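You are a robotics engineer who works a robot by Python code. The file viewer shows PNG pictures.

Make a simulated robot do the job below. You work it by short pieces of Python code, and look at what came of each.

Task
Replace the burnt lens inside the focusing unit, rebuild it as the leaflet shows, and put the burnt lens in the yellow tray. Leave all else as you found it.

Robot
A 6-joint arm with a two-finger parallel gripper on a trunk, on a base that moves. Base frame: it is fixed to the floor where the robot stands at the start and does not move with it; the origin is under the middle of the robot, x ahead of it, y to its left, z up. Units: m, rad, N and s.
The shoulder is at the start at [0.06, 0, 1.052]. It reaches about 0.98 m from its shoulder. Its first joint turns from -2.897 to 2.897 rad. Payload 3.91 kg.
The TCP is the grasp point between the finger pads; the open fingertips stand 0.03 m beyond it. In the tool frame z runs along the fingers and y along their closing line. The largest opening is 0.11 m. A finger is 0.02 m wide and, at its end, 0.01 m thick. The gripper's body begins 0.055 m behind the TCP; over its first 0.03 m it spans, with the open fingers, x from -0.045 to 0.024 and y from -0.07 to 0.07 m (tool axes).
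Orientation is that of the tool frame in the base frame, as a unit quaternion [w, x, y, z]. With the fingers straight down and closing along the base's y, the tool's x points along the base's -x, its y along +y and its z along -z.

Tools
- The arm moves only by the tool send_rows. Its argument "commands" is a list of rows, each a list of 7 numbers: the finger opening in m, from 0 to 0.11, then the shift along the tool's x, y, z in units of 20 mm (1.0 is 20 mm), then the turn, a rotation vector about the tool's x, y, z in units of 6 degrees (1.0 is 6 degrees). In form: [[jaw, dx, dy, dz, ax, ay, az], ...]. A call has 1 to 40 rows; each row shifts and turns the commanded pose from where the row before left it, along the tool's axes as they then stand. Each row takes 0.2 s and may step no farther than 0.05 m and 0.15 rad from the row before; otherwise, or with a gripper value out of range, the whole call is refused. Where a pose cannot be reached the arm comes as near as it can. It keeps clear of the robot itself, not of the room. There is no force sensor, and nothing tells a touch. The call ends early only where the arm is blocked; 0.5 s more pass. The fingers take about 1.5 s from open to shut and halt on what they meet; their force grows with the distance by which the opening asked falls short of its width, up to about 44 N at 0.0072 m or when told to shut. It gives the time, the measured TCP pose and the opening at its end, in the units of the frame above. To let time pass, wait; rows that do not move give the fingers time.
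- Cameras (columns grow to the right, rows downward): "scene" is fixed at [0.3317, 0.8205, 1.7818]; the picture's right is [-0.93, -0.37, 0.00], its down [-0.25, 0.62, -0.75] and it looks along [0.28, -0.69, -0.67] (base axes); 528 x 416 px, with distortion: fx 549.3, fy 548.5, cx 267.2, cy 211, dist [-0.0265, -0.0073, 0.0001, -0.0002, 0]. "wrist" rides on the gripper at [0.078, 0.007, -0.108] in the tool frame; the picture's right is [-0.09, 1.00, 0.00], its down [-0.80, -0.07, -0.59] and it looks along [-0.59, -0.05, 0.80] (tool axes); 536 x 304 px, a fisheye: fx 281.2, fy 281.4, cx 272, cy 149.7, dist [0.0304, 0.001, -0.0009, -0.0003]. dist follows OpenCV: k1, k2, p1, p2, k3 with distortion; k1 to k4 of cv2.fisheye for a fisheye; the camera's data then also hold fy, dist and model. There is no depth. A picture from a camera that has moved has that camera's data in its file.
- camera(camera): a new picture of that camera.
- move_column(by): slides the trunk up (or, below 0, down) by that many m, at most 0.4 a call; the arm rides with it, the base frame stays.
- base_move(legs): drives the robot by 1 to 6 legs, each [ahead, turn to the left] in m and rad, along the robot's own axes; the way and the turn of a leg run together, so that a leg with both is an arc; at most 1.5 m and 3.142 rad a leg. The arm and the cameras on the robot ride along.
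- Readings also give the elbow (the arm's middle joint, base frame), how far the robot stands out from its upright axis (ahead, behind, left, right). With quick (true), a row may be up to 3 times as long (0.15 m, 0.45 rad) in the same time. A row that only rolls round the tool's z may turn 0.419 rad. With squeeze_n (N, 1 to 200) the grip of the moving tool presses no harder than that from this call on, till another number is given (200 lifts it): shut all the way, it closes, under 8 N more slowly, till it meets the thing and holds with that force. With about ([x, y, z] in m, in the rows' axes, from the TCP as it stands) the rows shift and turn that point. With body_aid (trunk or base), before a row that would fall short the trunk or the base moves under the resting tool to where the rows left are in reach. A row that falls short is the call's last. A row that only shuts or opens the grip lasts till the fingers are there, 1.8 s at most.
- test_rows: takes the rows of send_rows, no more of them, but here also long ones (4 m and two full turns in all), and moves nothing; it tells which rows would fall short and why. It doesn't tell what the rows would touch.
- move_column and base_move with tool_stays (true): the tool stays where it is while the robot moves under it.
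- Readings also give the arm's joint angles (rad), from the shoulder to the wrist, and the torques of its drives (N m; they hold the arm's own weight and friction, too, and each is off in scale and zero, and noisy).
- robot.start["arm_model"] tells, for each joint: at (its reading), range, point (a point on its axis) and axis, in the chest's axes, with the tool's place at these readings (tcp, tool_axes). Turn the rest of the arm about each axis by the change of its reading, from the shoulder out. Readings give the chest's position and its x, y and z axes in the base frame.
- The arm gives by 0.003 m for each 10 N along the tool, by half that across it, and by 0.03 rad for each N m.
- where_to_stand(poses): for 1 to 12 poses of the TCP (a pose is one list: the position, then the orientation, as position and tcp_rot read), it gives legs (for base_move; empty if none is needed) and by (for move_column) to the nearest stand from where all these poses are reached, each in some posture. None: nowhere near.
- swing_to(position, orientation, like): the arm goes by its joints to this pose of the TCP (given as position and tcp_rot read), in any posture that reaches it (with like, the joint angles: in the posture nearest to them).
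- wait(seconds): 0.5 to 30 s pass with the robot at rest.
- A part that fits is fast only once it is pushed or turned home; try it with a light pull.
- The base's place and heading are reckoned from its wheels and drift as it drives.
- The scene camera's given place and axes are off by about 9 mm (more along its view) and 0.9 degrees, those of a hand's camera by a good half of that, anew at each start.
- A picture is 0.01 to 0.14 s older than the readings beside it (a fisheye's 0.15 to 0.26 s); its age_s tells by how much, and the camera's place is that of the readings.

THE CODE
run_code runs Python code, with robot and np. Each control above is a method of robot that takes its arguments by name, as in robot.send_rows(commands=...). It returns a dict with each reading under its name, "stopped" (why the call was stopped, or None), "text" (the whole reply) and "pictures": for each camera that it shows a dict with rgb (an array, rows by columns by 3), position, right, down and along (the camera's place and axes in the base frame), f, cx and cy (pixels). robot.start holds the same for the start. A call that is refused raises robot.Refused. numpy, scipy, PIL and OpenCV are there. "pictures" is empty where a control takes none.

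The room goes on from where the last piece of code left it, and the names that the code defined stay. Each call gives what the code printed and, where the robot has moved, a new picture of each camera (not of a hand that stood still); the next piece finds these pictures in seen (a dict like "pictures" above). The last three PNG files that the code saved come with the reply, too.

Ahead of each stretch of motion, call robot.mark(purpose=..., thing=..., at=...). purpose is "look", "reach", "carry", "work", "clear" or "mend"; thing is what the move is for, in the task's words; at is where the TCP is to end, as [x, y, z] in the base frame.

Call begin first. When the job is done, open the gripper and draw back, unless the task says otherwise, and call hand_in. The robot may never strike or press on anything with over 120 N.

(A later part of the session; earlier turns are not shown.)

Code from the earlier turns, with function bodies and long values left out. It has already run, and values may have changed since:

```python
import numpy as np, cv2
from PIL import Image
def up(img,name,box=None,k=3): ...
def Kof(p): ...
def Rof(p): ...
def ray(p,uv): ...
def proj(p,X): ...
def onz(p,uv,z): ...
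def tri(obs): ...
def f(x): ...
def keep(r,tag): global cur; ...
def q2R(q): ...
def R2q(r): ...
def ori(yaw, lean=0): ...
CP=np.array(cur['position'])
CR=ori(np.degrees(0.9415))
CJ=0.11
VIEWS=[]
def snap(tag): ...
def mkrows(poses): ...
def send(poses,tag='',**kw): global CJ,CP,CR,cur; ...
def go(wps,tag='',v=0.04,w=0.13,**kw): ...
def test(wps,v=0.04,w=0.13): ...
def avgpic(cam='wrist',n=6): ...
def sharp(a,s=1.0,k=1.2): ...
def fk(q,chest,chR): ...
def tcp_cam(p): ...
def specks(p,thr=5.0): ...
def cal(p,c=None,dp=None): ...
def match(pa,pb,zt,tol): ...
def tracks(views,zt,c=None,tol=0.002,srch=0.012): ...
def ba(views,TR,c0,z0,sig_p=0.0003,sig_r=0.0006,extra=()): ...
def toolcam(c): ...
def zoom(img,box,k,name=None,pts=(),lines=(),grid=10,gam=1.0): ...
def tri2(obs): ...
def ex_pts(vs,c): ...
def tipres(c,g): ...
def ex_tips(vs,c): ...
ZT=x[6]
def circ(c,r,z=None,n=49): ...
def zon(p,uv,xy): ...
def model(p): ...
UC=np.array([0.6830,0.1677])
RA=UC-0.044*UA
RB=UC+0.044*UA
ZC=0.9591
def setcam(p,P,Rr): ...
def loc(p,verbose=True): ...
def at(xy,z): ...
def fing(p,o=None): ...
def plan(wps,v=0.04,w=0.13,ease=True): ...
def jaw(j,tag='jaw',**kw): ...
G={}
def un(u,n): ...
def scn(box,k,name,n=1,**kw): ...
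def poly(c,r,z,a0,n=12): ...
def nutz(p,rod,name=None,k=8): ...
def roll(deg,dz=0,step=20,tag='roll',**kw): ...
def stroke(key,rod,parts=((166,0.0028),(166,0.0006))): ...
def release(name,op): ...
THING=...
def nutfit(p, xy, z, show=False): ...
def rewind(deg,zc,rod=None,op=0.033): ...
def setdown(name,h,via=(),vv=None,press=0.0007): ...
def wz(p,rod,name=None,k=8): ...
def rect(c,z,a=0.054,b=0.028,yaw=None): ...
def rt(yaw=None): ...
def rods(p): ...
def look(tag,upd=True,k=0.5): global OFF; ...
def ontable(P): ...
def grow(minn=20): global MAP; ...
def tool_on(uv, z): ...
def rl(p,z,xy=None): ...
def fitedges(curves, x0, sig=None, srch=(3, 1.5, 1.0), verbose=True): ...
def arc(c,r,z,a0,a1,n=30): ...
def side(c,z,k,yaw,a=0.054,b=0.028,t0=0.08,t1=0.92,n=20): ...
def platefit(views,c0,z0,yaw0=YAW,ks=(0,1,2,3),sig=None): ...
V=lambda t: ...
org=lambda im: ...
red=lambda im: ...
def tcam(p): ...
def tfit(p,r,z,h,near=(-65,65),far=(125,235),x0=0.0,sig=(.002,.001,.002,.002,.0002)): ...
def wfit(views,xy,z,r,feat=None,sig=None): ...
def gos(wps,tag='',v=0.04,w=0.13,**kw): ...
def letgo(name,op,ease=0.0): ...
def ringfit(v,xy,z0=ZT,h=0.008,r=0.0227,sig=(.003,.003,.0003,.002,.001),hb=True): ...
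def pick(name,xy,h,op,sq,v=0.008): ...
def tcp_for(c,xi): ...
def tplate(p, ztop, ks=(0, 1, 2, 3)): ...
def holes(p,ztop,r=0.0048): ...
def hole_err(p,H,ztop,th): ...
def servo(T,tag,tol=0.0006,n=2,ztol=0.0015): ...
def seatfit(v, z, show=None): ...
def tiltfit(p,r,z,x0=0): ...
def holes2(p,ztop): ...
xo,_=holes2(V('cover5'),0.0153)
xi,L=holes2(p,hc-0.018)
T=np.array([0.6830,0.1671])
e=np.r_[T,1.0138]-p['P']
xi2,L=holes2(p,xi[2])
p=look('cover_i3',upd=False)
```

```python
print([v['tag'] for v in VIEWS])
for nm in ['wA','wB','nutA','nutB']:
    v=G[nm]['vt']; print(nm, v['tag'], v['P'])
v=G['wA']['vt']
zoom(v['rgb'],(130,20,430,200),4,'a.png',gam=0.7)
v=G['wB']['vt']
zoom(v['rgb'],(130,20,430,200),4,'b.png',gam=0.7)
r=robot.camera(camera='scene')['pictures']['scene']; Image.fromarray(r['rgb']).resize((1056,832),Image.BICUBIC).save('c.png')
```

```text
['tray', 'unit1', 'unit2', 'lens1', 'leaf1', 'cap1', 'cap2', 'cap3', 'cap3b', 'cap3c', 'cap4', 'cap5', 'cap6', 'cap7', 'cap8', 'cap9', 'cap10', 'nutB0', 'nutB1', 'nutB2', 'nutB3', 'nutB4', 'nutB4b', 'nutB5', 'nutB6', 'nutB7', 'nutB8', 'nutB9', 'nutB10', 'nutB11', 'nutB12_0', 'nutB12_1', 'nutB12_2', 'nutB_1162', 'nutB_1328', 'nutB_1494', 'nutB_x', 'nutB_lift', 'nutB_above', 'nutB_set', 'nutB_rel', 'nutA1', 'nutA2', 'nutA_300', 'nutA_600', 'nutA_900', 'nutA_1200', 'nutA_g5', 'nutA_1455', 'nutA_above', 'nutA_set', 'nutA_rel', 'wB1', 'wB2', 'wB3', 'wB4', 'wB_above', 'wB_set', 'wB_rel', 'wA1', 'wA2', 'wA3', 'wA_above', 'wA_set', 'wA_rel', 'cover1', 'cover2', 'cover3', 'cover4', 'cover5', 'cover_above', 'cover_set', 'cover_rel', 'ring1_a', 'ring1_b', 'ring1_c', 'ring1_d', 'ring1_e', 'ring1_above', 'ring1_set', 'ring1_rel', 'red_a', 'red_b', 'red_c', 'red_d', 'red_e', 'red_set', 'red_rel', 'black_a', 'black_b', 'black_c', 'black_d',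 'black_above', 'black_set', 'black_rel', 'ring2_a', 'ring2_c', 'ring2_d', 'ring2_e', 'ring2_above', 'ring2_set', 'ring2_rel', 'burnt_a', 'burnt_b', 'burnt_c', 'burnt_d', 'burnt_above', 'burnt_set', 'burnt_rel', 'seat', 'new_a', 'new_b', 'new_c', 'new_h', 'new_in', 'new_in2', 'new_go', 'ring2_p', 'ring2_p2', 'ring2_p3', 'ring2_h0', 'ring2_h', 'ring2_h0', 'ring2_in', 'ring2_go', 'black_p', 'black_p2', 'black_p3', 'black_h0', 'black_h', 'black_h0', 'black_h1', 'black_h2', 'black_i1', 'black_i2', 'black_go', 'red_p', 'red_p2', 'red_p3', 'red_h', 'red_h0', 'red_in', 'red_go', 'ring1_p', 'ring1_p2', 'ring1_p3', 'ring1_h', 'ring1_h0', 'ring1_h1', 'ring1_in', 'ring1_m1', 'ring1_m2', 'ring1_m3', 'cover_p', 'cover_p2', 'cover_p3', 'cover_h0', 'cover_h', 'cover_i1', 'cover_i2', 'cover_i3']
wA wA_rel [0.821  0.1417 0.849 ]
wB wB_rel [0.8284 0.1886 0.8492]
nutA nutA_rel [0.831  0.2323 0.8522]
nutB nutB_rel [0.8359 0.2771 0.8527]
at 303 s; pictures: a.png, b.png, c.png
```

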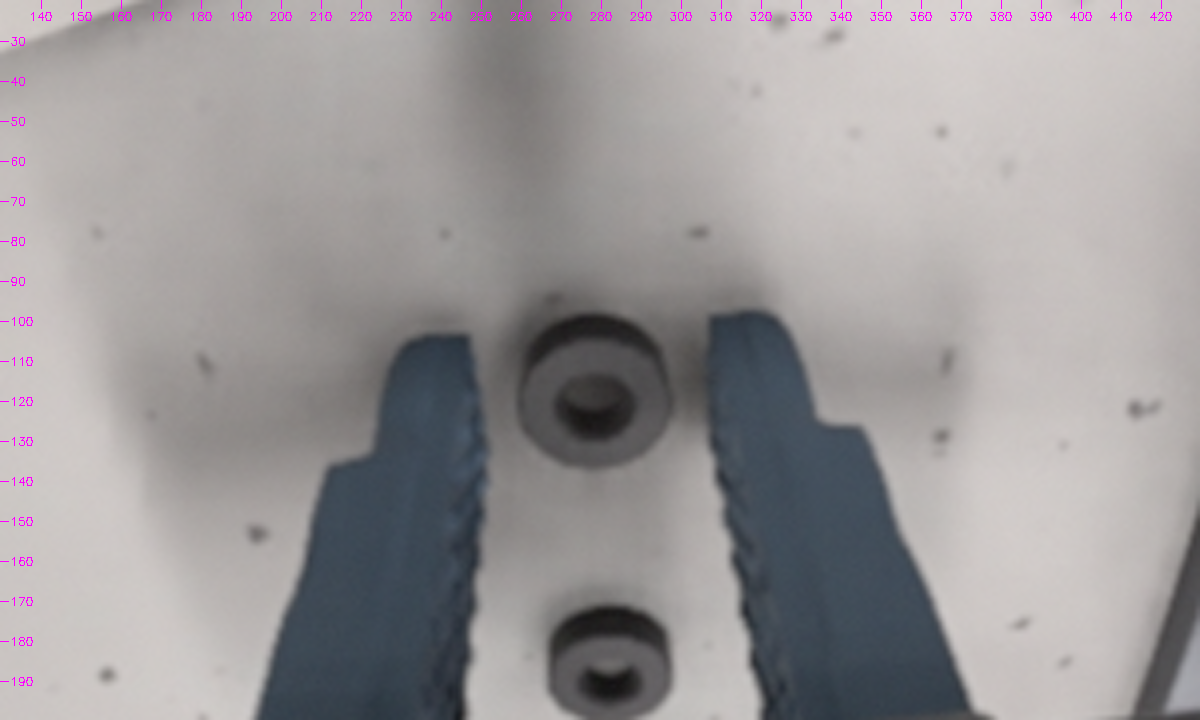

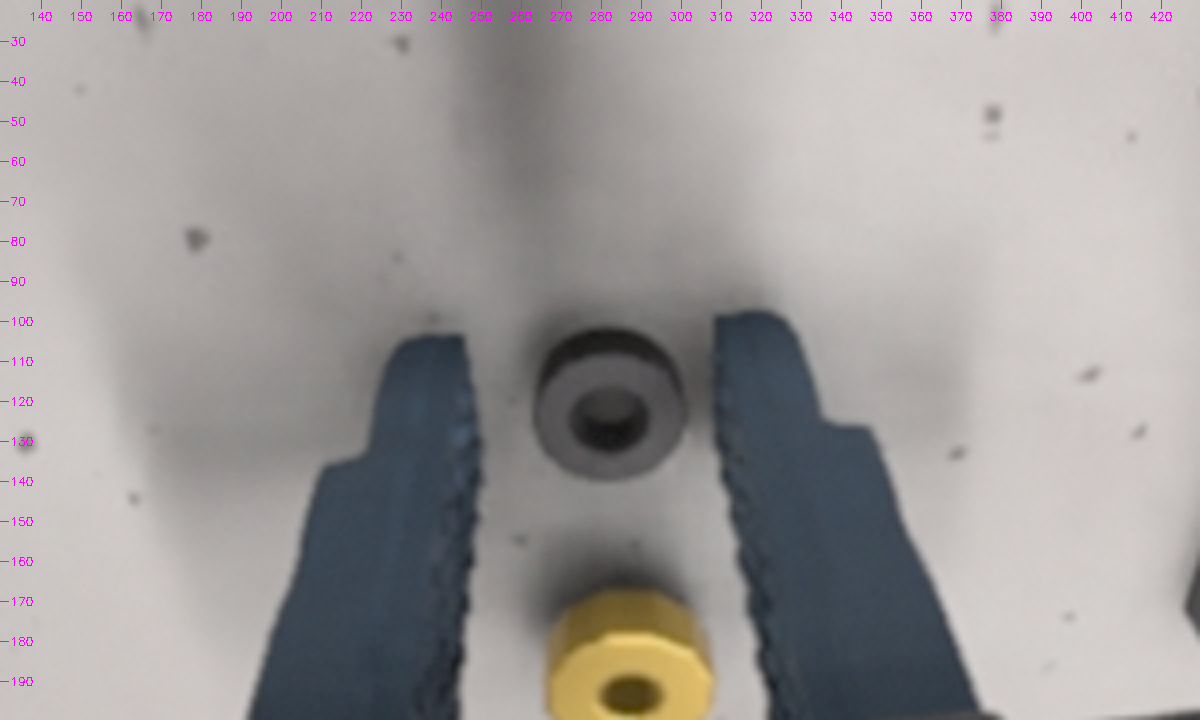

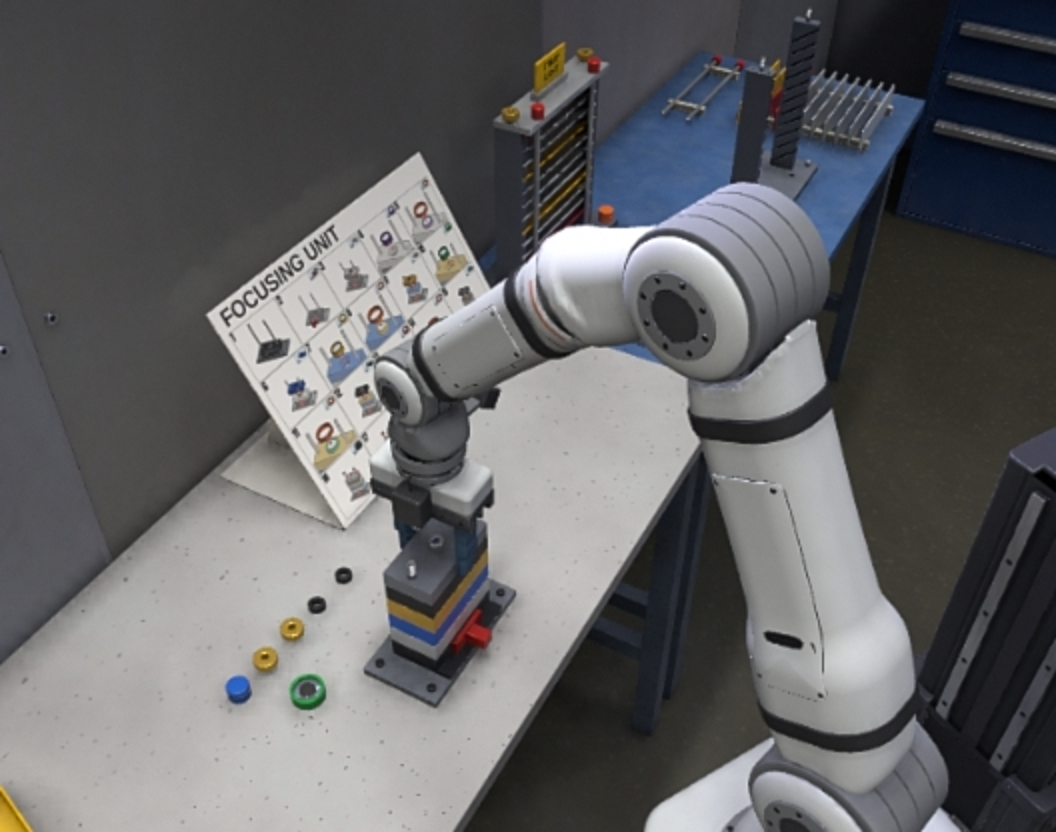

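```python
for nm,xy in [('wA',(0.821,0.1417)),('wB',(0.8265,0.1886))]:
    v=G[nm]['vt']
    x,L=ringfit(v,xy,ZT,0.007,0.0098)
    G[nm]['xy']=x[:2].copy()
    zoom(v['rgb'],(235,80,325,155),8,nm+'.png',lines=L+[proj(v['c'],circ(x,0.0051,x[2]+x[3]))],gam=0.6)
    print(nm,x)
    x,L=tfit(V(nm+'_above'),0.0098,0.023,0.007)
v=V('wA_above'); zoom(v['rgb'],(225,65,335,165),8,'c.png',gam=0.6)
```

```text
fit [0.8207 0.1405 0.8191 0.0075 0.0097] sd_mm [0.05 0.18 0.3  0.14 0.05] n [30, 29, 30] med px 0.12
wA [0.8207 0.1405 0.8191 0.0075 0.0097]
  fit [0.0005 0.0001 0.0237 0.0079 0.0097] sd_mm [0.99 0.07 1.66 0.23 0.13] n [30, 27, 30] med px 0.13
  fit [0.8268 0.1897 0.8191 0.0076 0.0097] sd_mm [0.06 0.18 0.3  0.11 0.04] n [30, 30, 30] med px 0.11
wB [0.8268 0.1897 0.8191 0.0076 0.0097]
  fit [-0.0018  0.      0.023   0.0082  0.0097] sd_mm [1.13 0.07 1.83 0.2  0.15] n [30, 30, 30] med px 0.16
at 303 s; pictures: wA.png, wB.png, c.png
```

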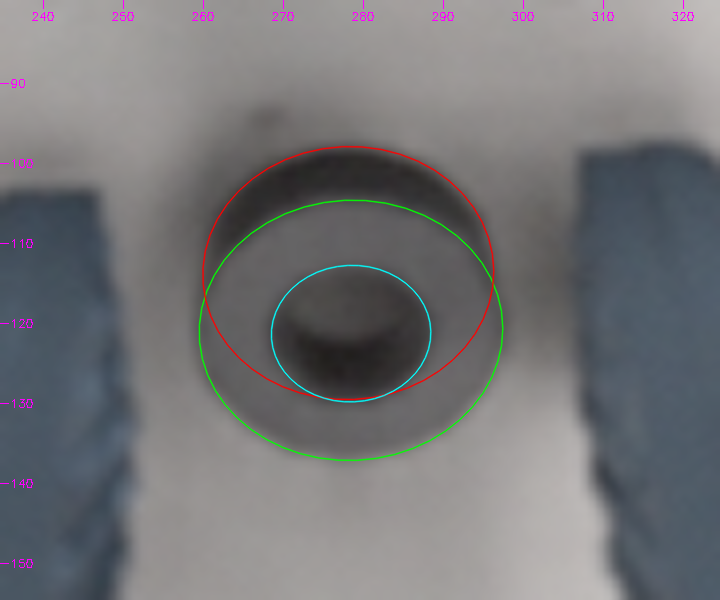

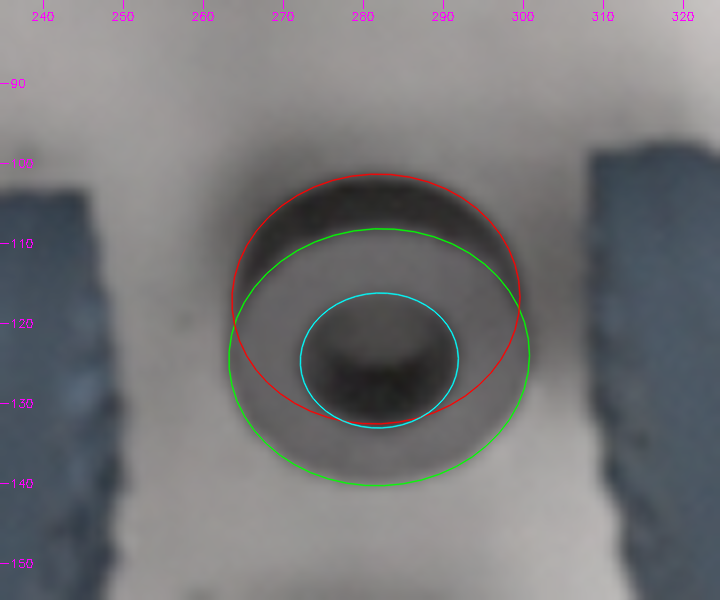

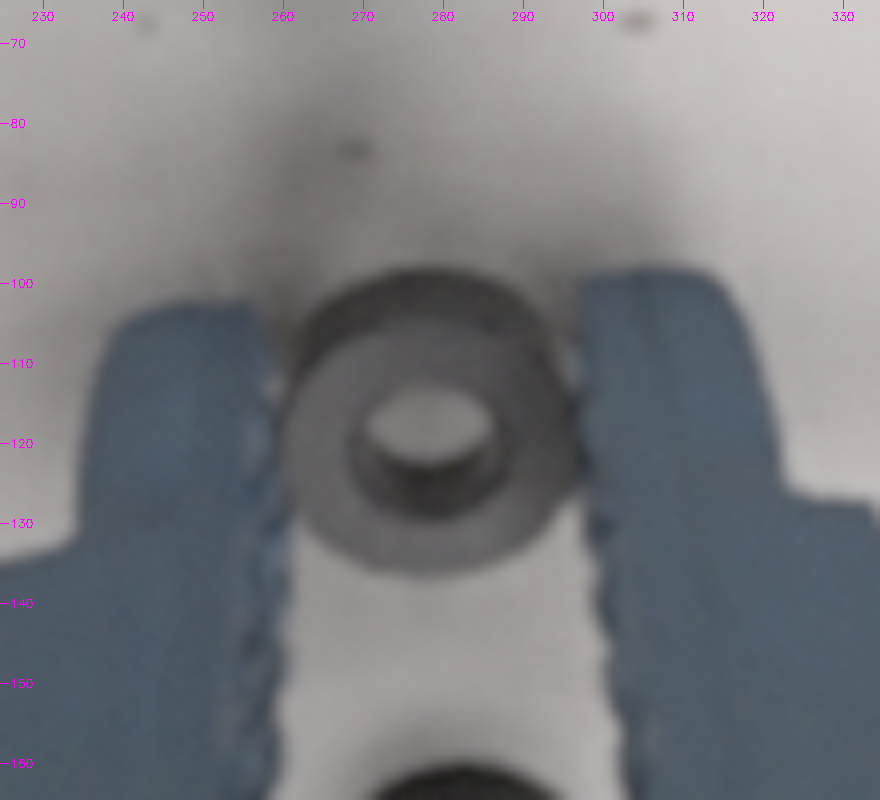

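```python
p=letgo('cover',0.07,0.002)
xy=G['wA']['xy'];h=0.0318
robot.mark(purpose='reach',thing=THING['wA'],at=[float(xy[0]),float(xy[1]),float(ZT+h)])
OFF=np.array([0.0003,0.0011,0.0])
gos([(at(UC,1.012),None,0.07),(at(un(-0.005,0.07),1.012),None,0.06),(at(un(-0.01,0.125),0.95),None,0.032),(at(xy,ZT+h+0.045),None,0.032),(at(xy,ZT+h+0.012),None,0.032)],'to wA',v=[0.03,0.04,0.04,0.04,0.02])
p=look('wA_p')
x,L=ringfit(p,xy,ZT,0.0076,0.0097)
zoom(p['rgb'],(200,60,360,180),6,'a.png',lines=L,gam=0.7)
pg=V('cover_go'); zoom(pg['rgb'],(150,0,410,220),4,'b.png',gam=0.7)
```

```text
let go cover: t=303.7 pos=[0.6835, 0.1684, 0.9748] err_mm=[1.3 0.2 1.3] rot_mrad=[-1.  1.  5.] open=0.0698 q=[1.319, 0.342, 0.0, 2.025, -0.003, 0.777, -1.84] tq=[-0.33, -16.9, 0.03, -6.5, 0.01, 0.01, -0.07] chz=1.0519 stop=None
  loc cover_go: n=69/88 rms=0.16 P=[0.684  0.1689 0.9732] P-cmd=[ 1.8  0.7 -0.3] P-read=[ 0.5 -0.  -0.1] sd=[0.09 0.11 0.1 ] rot-cmd=[0.2 2.6 9. ]
to wA: t=306.0 pos=[0.8209, 0.1396, 0.8628] err_mm=[ 0.5  0.2 -0.1] rot_mrad=[2. 4. 5.] open=0.0321 q=[1.281, 0.789, 0.0, 1.581, 0.0, 0.777, -1.803] tq=[-0.57, -25.11, 0.24, -6.08, 0.09, -0.11, -0.09] chz=1.0519 stop=None
  loc wA_p: n=30/60 rms=0.19 P=[0.8225 0.1403 0.8631] P-cmd=[2.1 0.9 0.2] P-read=[1.1 1.  0.4] sd=[0.06 0.06 0.08] rot-cmd=[3.2 6.  9.5]
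  fit [0.8208 0.1404 0.8191 0.0078 0.0097] sd_mm [0.06 0.17 0.3  0.15 0.05] n [30, 29, 30] med px 0.13
at 306 s; pictures: scene, wrist, a.png, b.png
```

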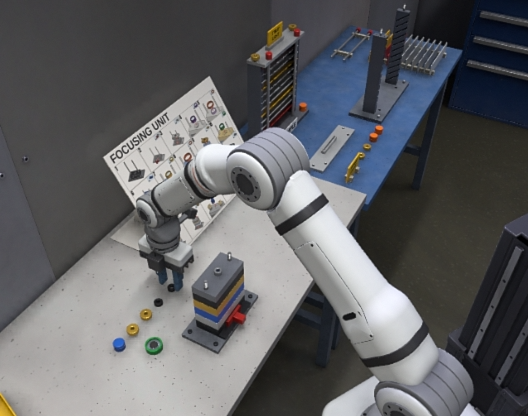

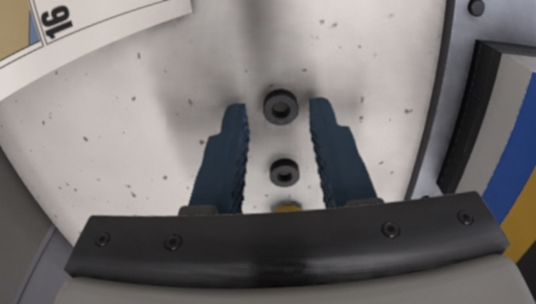

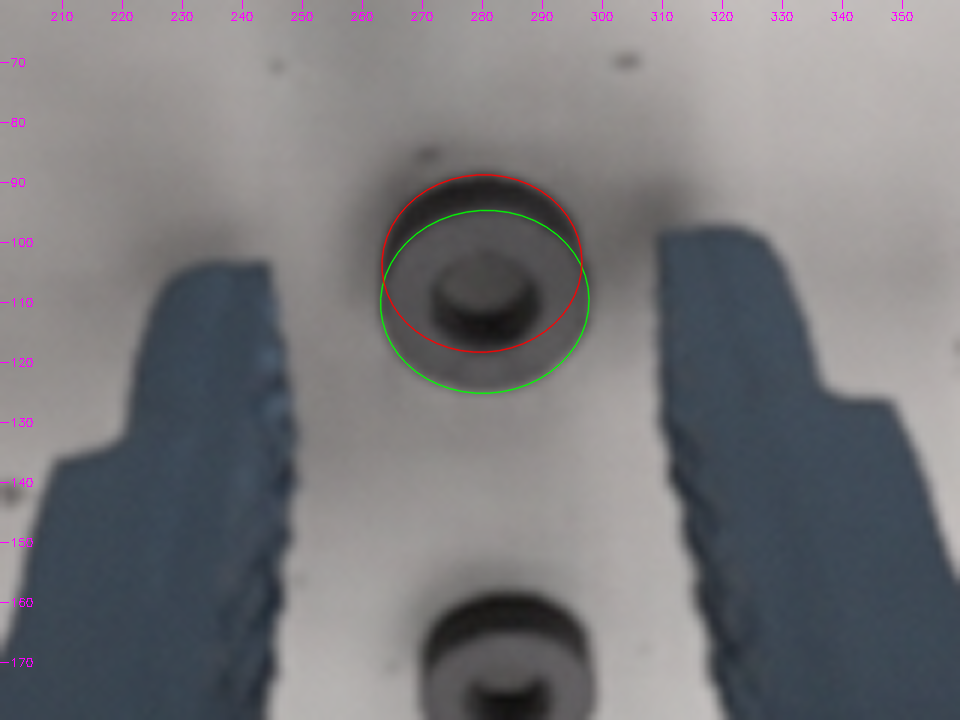

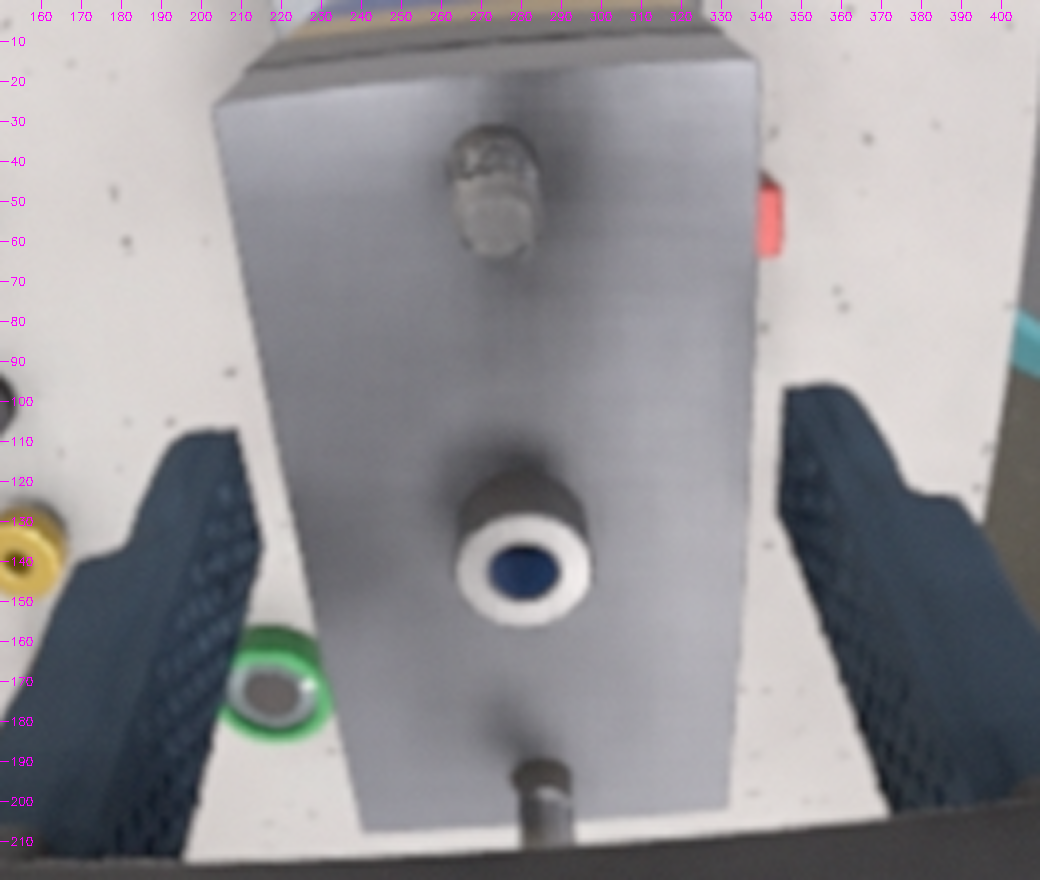

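```python
xy=np.array([0.82075,0.14045]);h=0.0316
p=pick('wA',xy,h,0.032,18)
hh=p['P'][2]-ZT;G['wA']['h2']=hh;print('h',hh)
xi,L=tfit(p,0.0097,hh-0.0078,0.0078,sig=(.002,.001,.0002,.0002,.0001));G['wA']['xi']=xi
T=tcp_for(RA,xi);zt=0.9804+hh
robot.mark(purpose='carry',thing=THING['wA'],at=[float(T[0]),float(T[1]),float(ZC+hh)])
OFF=np.array([0.0008,0.0004,0.0])
gos([(CP+[0,0,0.035],None,None),(at(un(-0.02,0.115),0.985),None,None),(at(un(-0.04,0.05),1.028),None,None),(at(T,1.026),None,None),(at(T,zt+0.003),None,None)],'wA over rod',v=[0.025,0.04,0.04,0.03,0.01])
p=look('wA_h',upd=False)
xi2,L=tfit(p,0.0097,hh-0.0078,0.0078,sig=(.002,.001,.0002,.0002,.0001))
print('target',T,'err mm',(T-p['P'][:2])*1000)
zoom(p['rgb'],(225,65,335,165),8,'a.png',lines=L+rods(p)+[proj(p['c'],circ(RA,0.004,ZC))],gam=0.6)
```

```text
down wA: t=307.1 pos=[0.8211, 0.1392, 0.8502] err_mm=[ 1.6 -0.4 -0.2] rot_mrad=[0. 6. 5.] open=0.0321 q=[1.279, 0.808, 0.0, 1.585, 0.0, 0.752, -1.801] tq=[-0.6, -25.02, 0.34, -6.1, 0.01, -0.03, -0.03] chz=1.0519 stop=None
  loc wA_p2: n=26/79 rms=0.21 P=[0.8215 0.1404 0.8497] P-cmd=[ 2.   0.7 -0.8] P-read=[ 0.2  0.3 -0.3] sd=[0.05 0.05 0.07] rot-cmd=[3.9 6.2 9.4]
   off [-0.8  0.1  1.1]
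grip wA: t=309.1 pos=[0.8209, 0.139, 0.8497] err_mm=[ 1.4 -0.6 -0.7] rot_mrad=[ 5. -3.  5.] open=0.0191 q=[1.283, 0.806, 0.0, 1.59, 0.009, 0.744, -1.808] tq=[-0.57, -24.05, 0.04, -6.33, 0.02, -0.14, -0.02] chz=1.0519 stop=None
  loc wA_p3: n=29/80 rms=0.21 P=[0.8212 0.1406 0.85  ] P-cmd=[ 1.7  1.  -0.4] P-read=[0.1 0.5 0.1] sd=[0.05 0.05 0.07] rot-cmd=[ 6.8 -2.2  8.7]
h 0.0309049428610354
  fit [-0.0001  0.0001  0.0231  0.0078  0.0097] sd_mm [0.13 0.06 0.2  0.14 0.04] n [30, 30, 30] med px 0.16
wA over rod: t=311.8 pos=[0.68, 0.124, 1.0151] err_mm=[2.3 0.6 0.8] rot_mrad=[0. 3. 4.] open=0.0191 q=[1.41, 0.311, 0.0, 1.934, -0.002, 0.901, -1.93] tq=[-0.48, -16.08, 0.44, -6.78, 0.06, -0.08, -0.09] chz=1.0519 stop=None
  loc wA_h: n=75/97 rms=0.15 P=[0.6807 0.1249 1.0151] P-cmd=[3.1 1.5 0.8] P-read=[0.  1.  0.2] sd=[0.12 0.17 0.12] rot-cmd=[0.9 4.9 8.7]
  fit [-0.0003  0.0001  0.0231  0.0086  0.0095] sd_mm [0.13 0.05 0.2  0.15 0.04] n [30, 27, 27] med px 0.15
target [0.6785 0.1238] err mm [-2.2548 -1.0511]
at 312 s; pictures: scene, wrist, a.png
```

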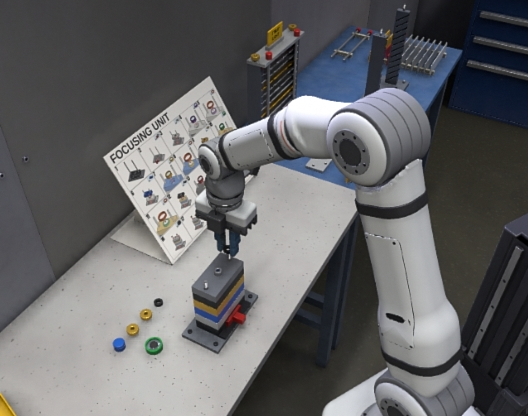

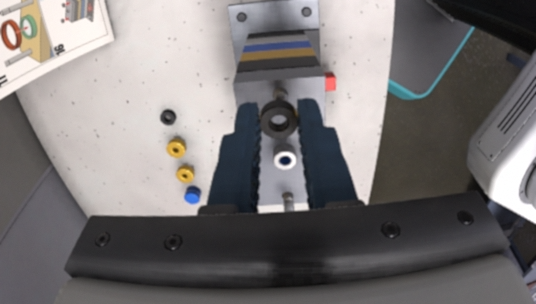

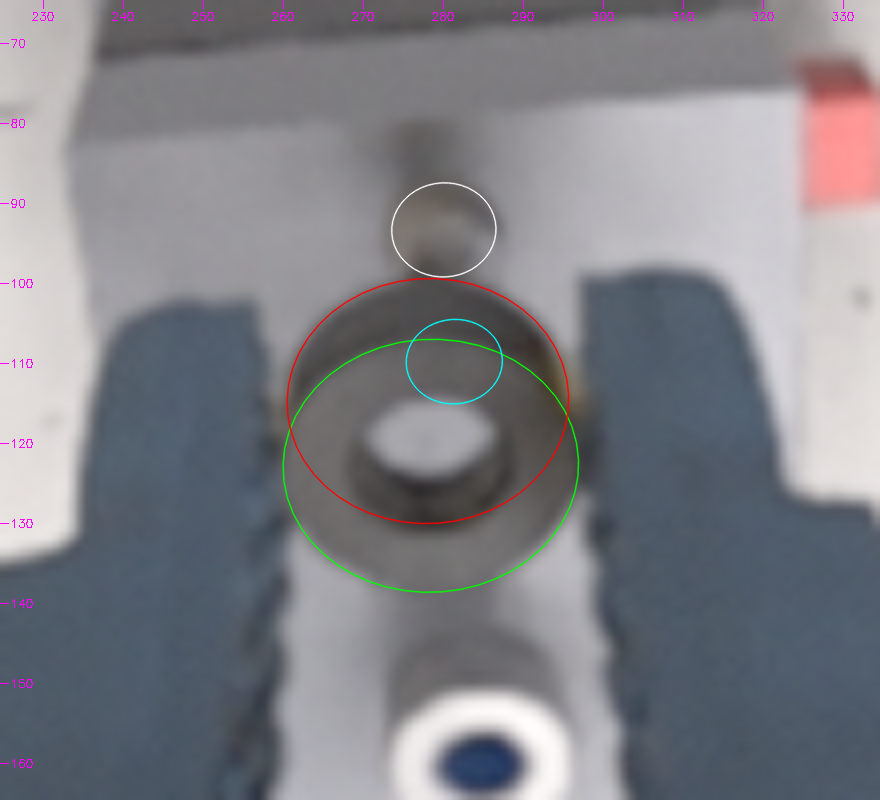

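```python
tiles=[]
for tg in ['cover_go','cover1','cover2','wA1','wA2','nutA2','nutB4','wB2']:
    v=V(tg);row=[]
    for rod in (RA,RB):
        u=proj(v['c'],np.r_[rod,0.9804]);u=np.round(u).astype(int)
        if u[0]<20 or u[0]>515 or u[1]<20 or u[1]>230: row.append(np.zeros((280,280,3),np.uint8));continue
        z=zoom(v['rgb'],(u[0]-17,u[1]-20,u[0]+18,u[1]+15),8,None,lines=[proj(v['c'],circ(rod,0.0033,0.9804)),proj(v['c'],circ(rod,0.004,0.9596))],gam=0.7,grid=0)
        cv2.putText(z,tg,(5,15),0,0.5,(255,0,255),1);row.append(z)
    tiles.append(np.vstack(row))
Image.fromarray(np.vstack([np.hstack(tiles[:4]),np.hstack(tiles[4:])])).save('a.png')
```

```text
at 312 s; pictures: a.png
```

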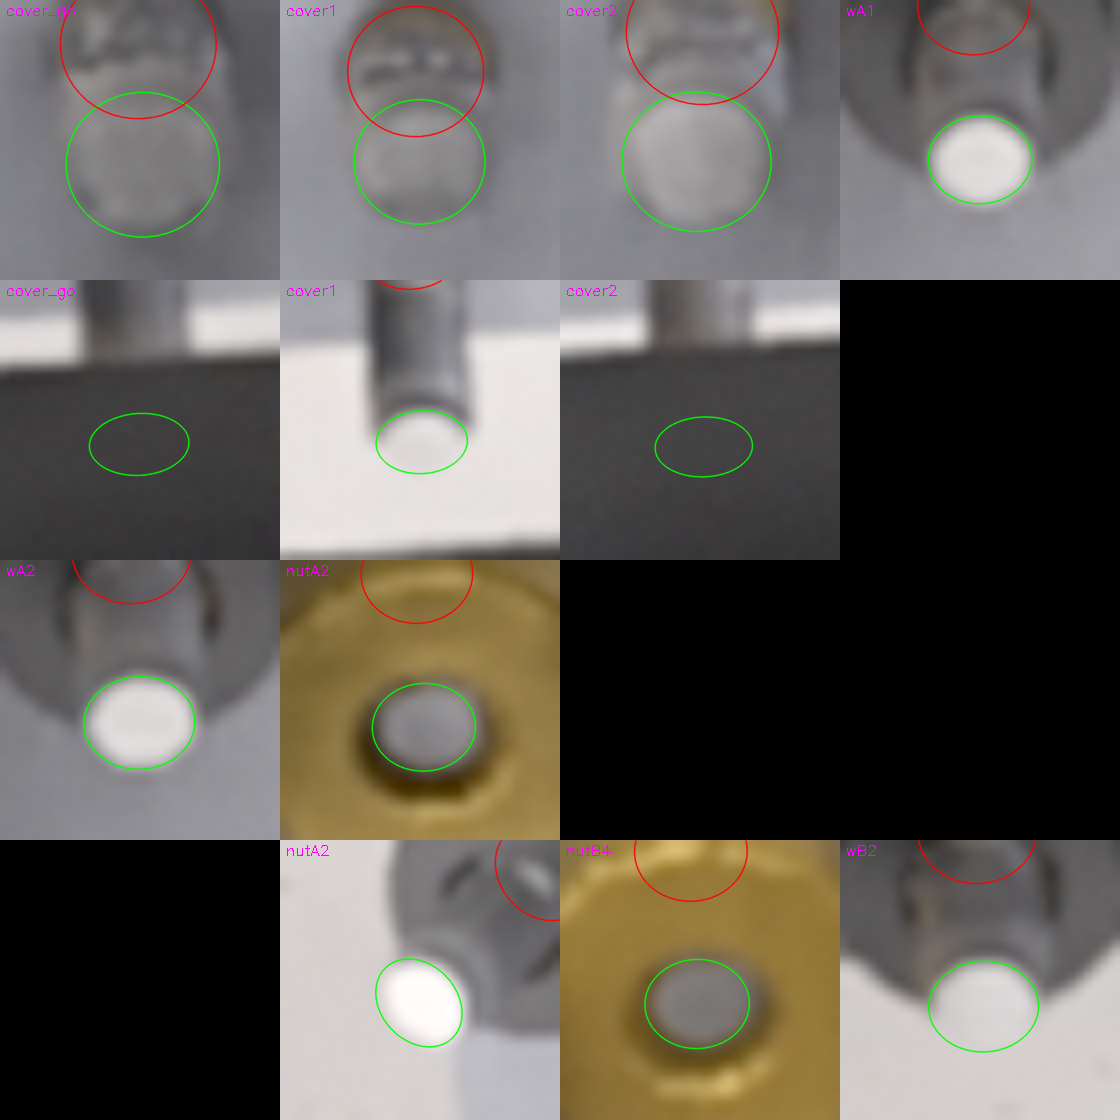

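```python
e=np.r_[T,zt+0.0015]-p['P']
send([(CP+e*0.8,CR,CJ)]*2,'trim')
p=servo(np.r_[T,zt+0.0015],'wA_h1',tol=0.0008,n=1)
if np.linalg.norm(p['P'][:2]-T)<0.001:
    gos([(CP+[0,0,-0.0055],None,None)],'wA on',v=0.004)
    p=look('wA_i1',upd=False)
    print('err',(T-p['P'][:2])*1000)
zoom(p['rgb'],(225,65,335,165),8,'a.png',lines=L+rods(p),gam=0.6)
```

```text
trim: t=312.4 pos=[0.6782, 0.1224, 1.0132] err_mm=[ 2.3 -0.2  0.7] rot_mrad=[0. 3. 2.] open=0.0191 q=[1.415, 0.312, 0.0, 1.939, 0.0, 0.894, -1.936] tq=[-0.65, -16.22, 0.43, -7.1, -0.04, -0.01, -0.03] chz=1.0519 stop=None
  loc wA_h1: n=68/87 rms=0.12 P=[0.6794 0.1238 1.0132] P-cmd=[3.5 1.2 0.7] P-read=[0.3 1.6 0.8] sd=[0.12 0.18 0.12] rot-cmd=[1.8 5.2 8.3]
trim: t=312.8 pos=[0.6772, 0.1242, 1.0127] err_mm=[2.1 1.6 0.2] rot_mrad=[0. 3. 4.] open=0.0191 q=[1.415, 0.311, 0.0, 1.944, -0.002, 0.892, -1.936] tq=[-0.41, -16.87, 0.18, -6.77, 0.15, -0.07, -0.13] chz=1.0519 stop=None
  loc wA_h10: n=69/86 rms=0.12 P=[0.6787 0.1235 1.0122] P-cmd=[ 3.5  0.9 -0.2] P-read=[ 1.2 -0.3 -0.2] sd=[0.13 0.17 0.12] rot-cmd=[1.9 4.8 8.3]
   left mm [-0.2   0.35  0.57]
wA on: t=313.5 pos=[0.6768, 0.1226, 1.0065] err_mm=[ 1.7  0.  -0.5] rot_mrad=[0. 0. 2.] open=0.0191 q=[1.417, 0.318, 0.0, 1.951, 0.002, 0.874, -1.939] tq=[0.54, -16.3, 0.47, -6.04, -0.42, 0.13, -0.13] chz=1.0524 stop=None
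  loc wA_i1: n=71/88 rms=0.11 P=[0.6781 0.1234 1.0077] P-cmd=[3.  0.8 0.8] P-read=[1.  0.2 2. ] sd=[0.12 0.17 0.11] rot-cmd=[2.1 4.5 8.4]
err [0.3154 0.456 ]
at 314 s; pictures: scene, wrist, a.png
```

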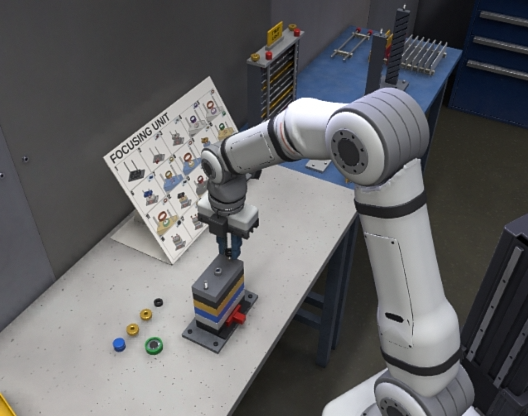

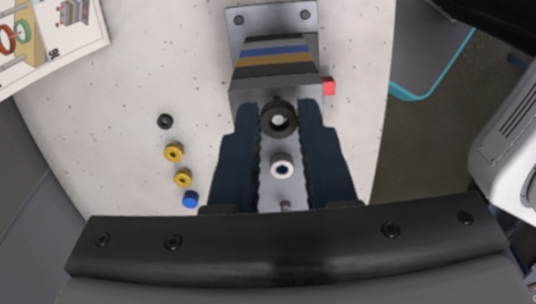

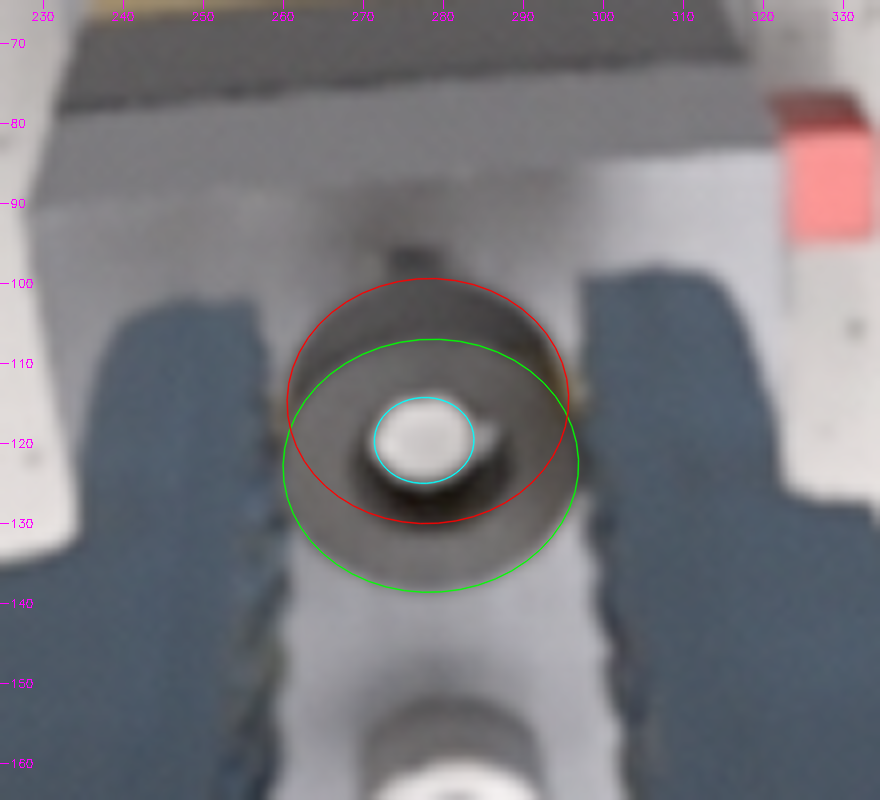

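```python
gos([(np.array([CP[0]+0.0012,CP[1]+0.0004,0.9902]),None,None)],'wA down',v=0.007)
p=look('wA_i2',upd=False)
wz(p,RA,'a.png')
if p['P'][2]<0.9918:
    p=letgo('wA',0.032)
    wz(p,RA,'a.png')
    xy=G['wB']['xy'];h=0.0318
    robot.mark(purpose='reach',thing=THING['wB'],at=[float(xy[0]),float(xy[1]),float(ZT+h)])
    OFF=np.array([0.0015,0.0009,0.0])
    gos([(CP+[0.001,0,0.03],None,None),(at(un(-0.02,0.06),1.02),None,None),(at(un(0.025,0.125),0.95),None,None),(at(xy,ZT+h+0.045),None,None),(at(xy,ZT+h+0.012),None,None)],'to wB',v=[0.025,0.04,0.04,0.04,0.02])
    p=look('wB_p')
    x,L=ringfit(p,xy,ZT,0.0076,0.0097)
    zoom(p['rgb'],(200,60,360,180),6,'b.png',lines=L,gam=0.7)
```

```text
wA down: t=314.8 pos=[0.6774, 0.124, 0.9904] err_mm=[1.1 1.  0.2] rot_mrad=[2. 4. 5.] open=0.0191 q=[1.415, 0.346, 0.0, 1.962, 0.0, 0.838, -1.936] tq=[0.57, -15.79, 0.47, -6.31, -0.29, -0.63, -0.15] chz=1.0525 stop=None
  loc wA_i2: n=71/88 rms=0.16 P=[0.6787 0.1232 0.9899] P-cmd=[ 2.3  0.2 -0.3] P-read=[ 0.4 -0.6 -0.1] sd=[0.11 0.15 0.11] rot-cmd=[3.3 5.5 9. ]
let go wA: t=315.4 pos=[0.678, 0.124, 0.9908] err_mm=[1.7 1.  0.6] rot_mrad=[2. 4. 5.] open=0.0317 q=[1.417, 0.346, 0.0, 1.963, 0.0, 0.836, -1.937] tq=[-1.03, -15.86, 0.39, -6.54, 0.09, -0.6, -0.02] chz=1.0531 stop=None
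  loc wA_go: n=73/92 rms=0.14 P=[0.6779 0.1226 0.9898] P-cmd=[ 1.6 -0.4 -0.4] P-read=[-0.2 -0.9 -0.2] sd=[0.11 0.16 0.1 ] rot-cmd=[4.  5.  8.1]
to wB: t=318.0 pos=[0.8254, 0.1912, 0.8612] err_mm=[ 0.1  2.4 -1.7] rot_mrad=[2. 4. 5.] open=0.0322 q=[1.197, 0.771, 0.0, 1.625, 0.002, 0.75, -1.717] tq=[-0.69, -23.91, 0.47, -6.33, 0.04, 0.08, -0.07] chz=1.0531 stop=None
  loc wB_p: n=39/53 rms=0.24 P=[0.826  0.1906 0.8614] P-cmd=[ 0.6  1.8 -1.5] P-read=[-0.  -0.5  0.2] sd=[0.05 0.05 0.06] rot-cmd=[2.7 3.8 7.7]
  fit [0.8266 0.1895 0.8191 0.0077 0.0097] sd_mm [0.05 0.17 0.3  0.15 0.04] n [30, 28, 30] med px 0.12
at 318 s; pictures: scene, wrist, a.png, b.png
```

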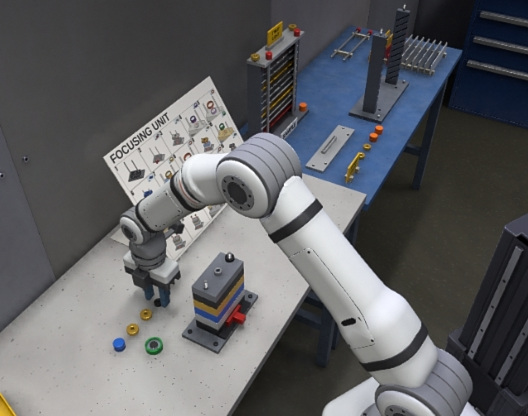

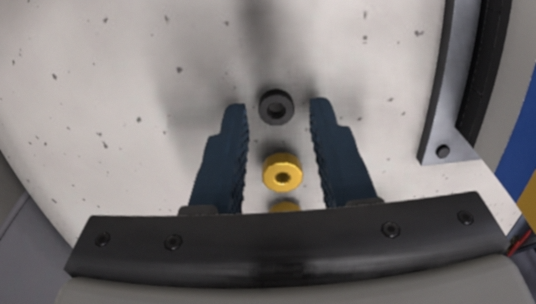

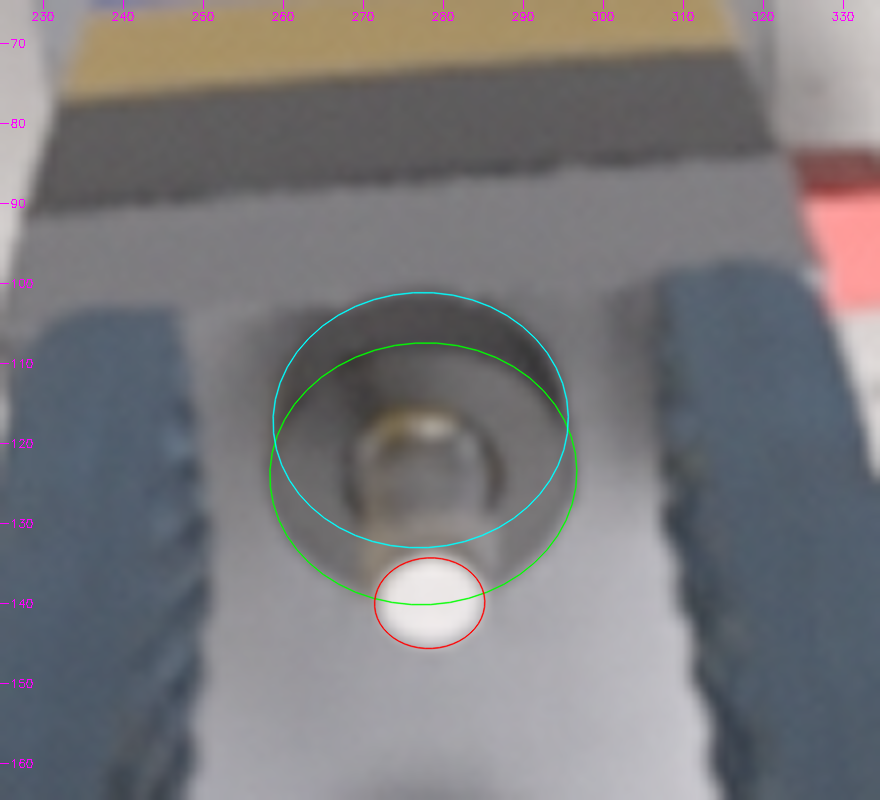

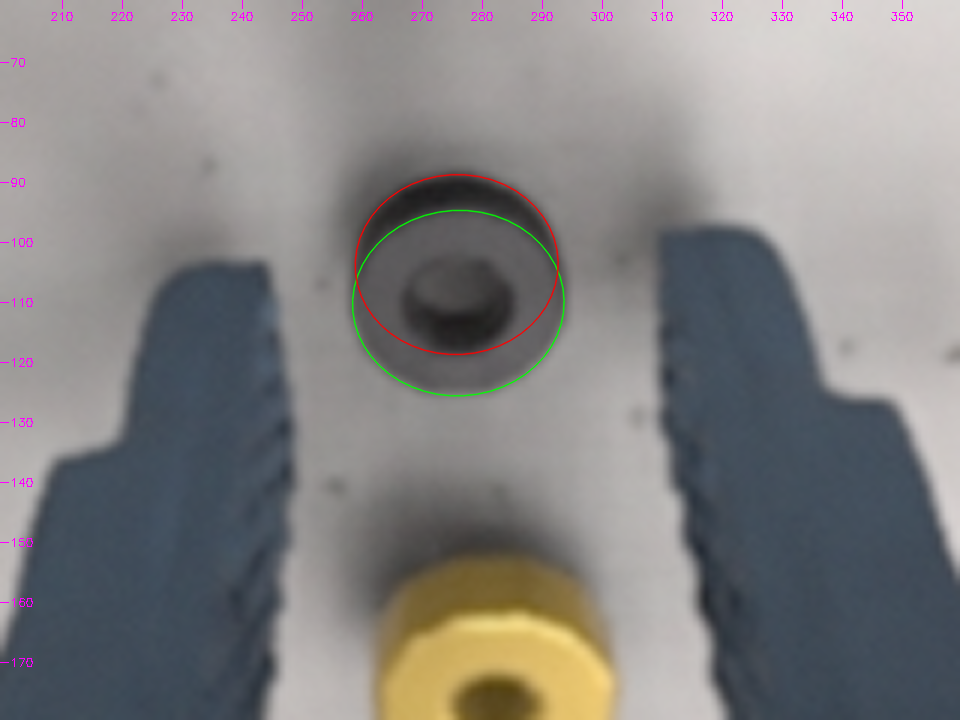

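```python
xy=np.array([0.8267,0.1896]);h=0.0319
p=pick('wB',xy,h,0.032,18)
hh=p['P'][2]-ZT;G['wB']['h2']=hh;print('h',hh)
xi,L=tfit(p,0.0097,hh-0.0078,0.0078,sig=(.002,.001,.0002,.0002,.0001));G['wB']['xi']=xi
T=tcp_for(RB,xi);zt=0.9804+hh
robot.mark(purpose='carry',thing=THING['wB'],at=[float(T[0]),float(T[1]),float(ZC+hh)])
OFF=np.array([0.0016,0.0007,0.0])
gos([(CP+[0,0,0.035],None,None),(at(un(0.04,0.115),0.985),None,None),(at(un(0.044,0.05),1.028),None,None),(at(T,1.026),None,None),(at(T,zt+0.003),None,None)],'wB over rod',v=[0.025,0.04,0.04,0.03,0.01])
p=servo(np.r_[T,zt+0.002],'wB_h',tol=0.0008,n=2)
if np.linalg.norm(p['P'][:2]-T)<0.001:
    gos([(CP+[0,0,zt-0.004-p['P'][2]],None,None)],'wB on',v=0.004)
    p=look('wB_i1',upd=False)
    print('err',(T-p['P'][:2])*1000)
zoom(p['rgb'],(225,65,335,165),8,'a.png',lines=L+rods(p),gam=0.6)
```

```text
down wB: t=318.8 pos=[0.8271, 0.1894, 0.8511] err_mm=[ 0.9  1.1 -0.5] rot_mrad=[2. 4. 5.] open=0.0322 q=[1.199, 0.794, 0.0, 1.62, 0.002, 0.733, -1.721] tq=[-0.78, -23.84, 0.39, -5.62, -0.05, -0.15, -0.01] chz=1.0532 stop=None
  loc wB_p2: n=34/51 rms=0.22 P=[0.8273 0.1885 0.8504] P-cmd=[ 1.2  0.3 -1.2] P-read=[ 0.3  0.3 -0.7] sd=[0.04 0.05 0.05] rot-cmd=[2.9 5.6 8.2]
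   off [-0.6  1.1  0.6]
grip wB: t=319.9 pos=[0.8272, 0.1894, 0.8511] err_mm=[ 1.   1.1 -0.5] rot_mrad=[0. 3. 5.] open=0.019 q=[1.199, 0.792, 0.0, 1.62, 0.0, 0.731, -1.719] tq=[-0.44, -23.58, 0.4, -6.39, 0.04, 0.09, -0.03] chz=1.0531 stop=None
  loc wB_p3: n=39/53 rms=0.23 P=[0.8274 0.1885 0.8491] P-cmd=[ 1.2  0.3 -2.5] P-read=[ 0.2  0.3 -2. ] sd=[0.04 0.04 0.05] rot-cmd=[1.5 3.6 7.6]
h 0.02999090453195663
  fit [-0.0009  0.0001  0.0222  0.0078  0.0096] sd_mm [0.13 0.06 0.2  0.13 0.04] n [30, 28, 30] med px 0.14
wB over rod: t=322.4 pos=[0.6859, 0.2124, 1.0149] err_mm=[-0.1  2.5  1.5] rot_mrad=[0. 3. 2.] open=0.0189 q=[1.23, 0.257, 0.0, 2.018, 0.0, 0.869, -1.751] tq=[-0.73, -15.16, 0.42, -7.03, 0.03, -0.13, -0.07] chz=1.0531 stop=None
  loc wB_h: n=92/108 rms=0.15 P=[0.6869 0.2111 1.0144] P-cmd=[0.9 1.2 1.1] P-read=[ 0.6 -1.5  0.2] sd=[0.11 0.12 0.11] rot-cmd=[2.6 4.4 7.5]
trim: t=323.0 pos=[0.6878, 0.2116, 1.0107] err_mm=[ 1.3  2.1 -1. ] rot_mrad=[0. 3. 2.] open=0.0189 q=[1.23, 0.264, 0.0, 2.016, 0.0, 0.866, -1.751] tq=[-0.96, -15.53, 0.57, -6.9, -0.01, -0.08, -0.04] chz=1.0527 stop=None
  loc wB_h0: n=81/92 rms=0.15 P=[0.6873 0.2103 1.0121] P-cmd=[0.8 0.8 0.3] P-read=[-1.4 -1.   1.2] sd=[0.11 0.13 0.12] rot-cmd=[3.  4.5 7.6]
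   left mm [0.28 0.29 0.33]
wB on: t=323.7 pos=[0.6876, 0.2115, 1.0052] err_mm=[ 1.1  2.  -0.9] rot_mrad=[0. 3. 5.] open=0.0189 q=[1.23, 0.272, 0.0, 2.023, 0.0, 0.848, -1.751] tq=[-0.4, -14.97, 0.34, -6.86, 0.04, -0.11, -0.09] chz=1.0527 stop=None
  loc wB_i1: n=87/96 rms=0.13 P=[0.6882 0.2107 1.0049] P-cmd=[ 1.7  1.2 -1.1] P-read=[ 0.4 -0.6  0.2] sd=[0.1  0.12 0.11] rot-cmd=[2.1 4.7 7.5]
err [-0.608  -0.1251]
at 324 s; pictures: scene, wrist, a.png
```

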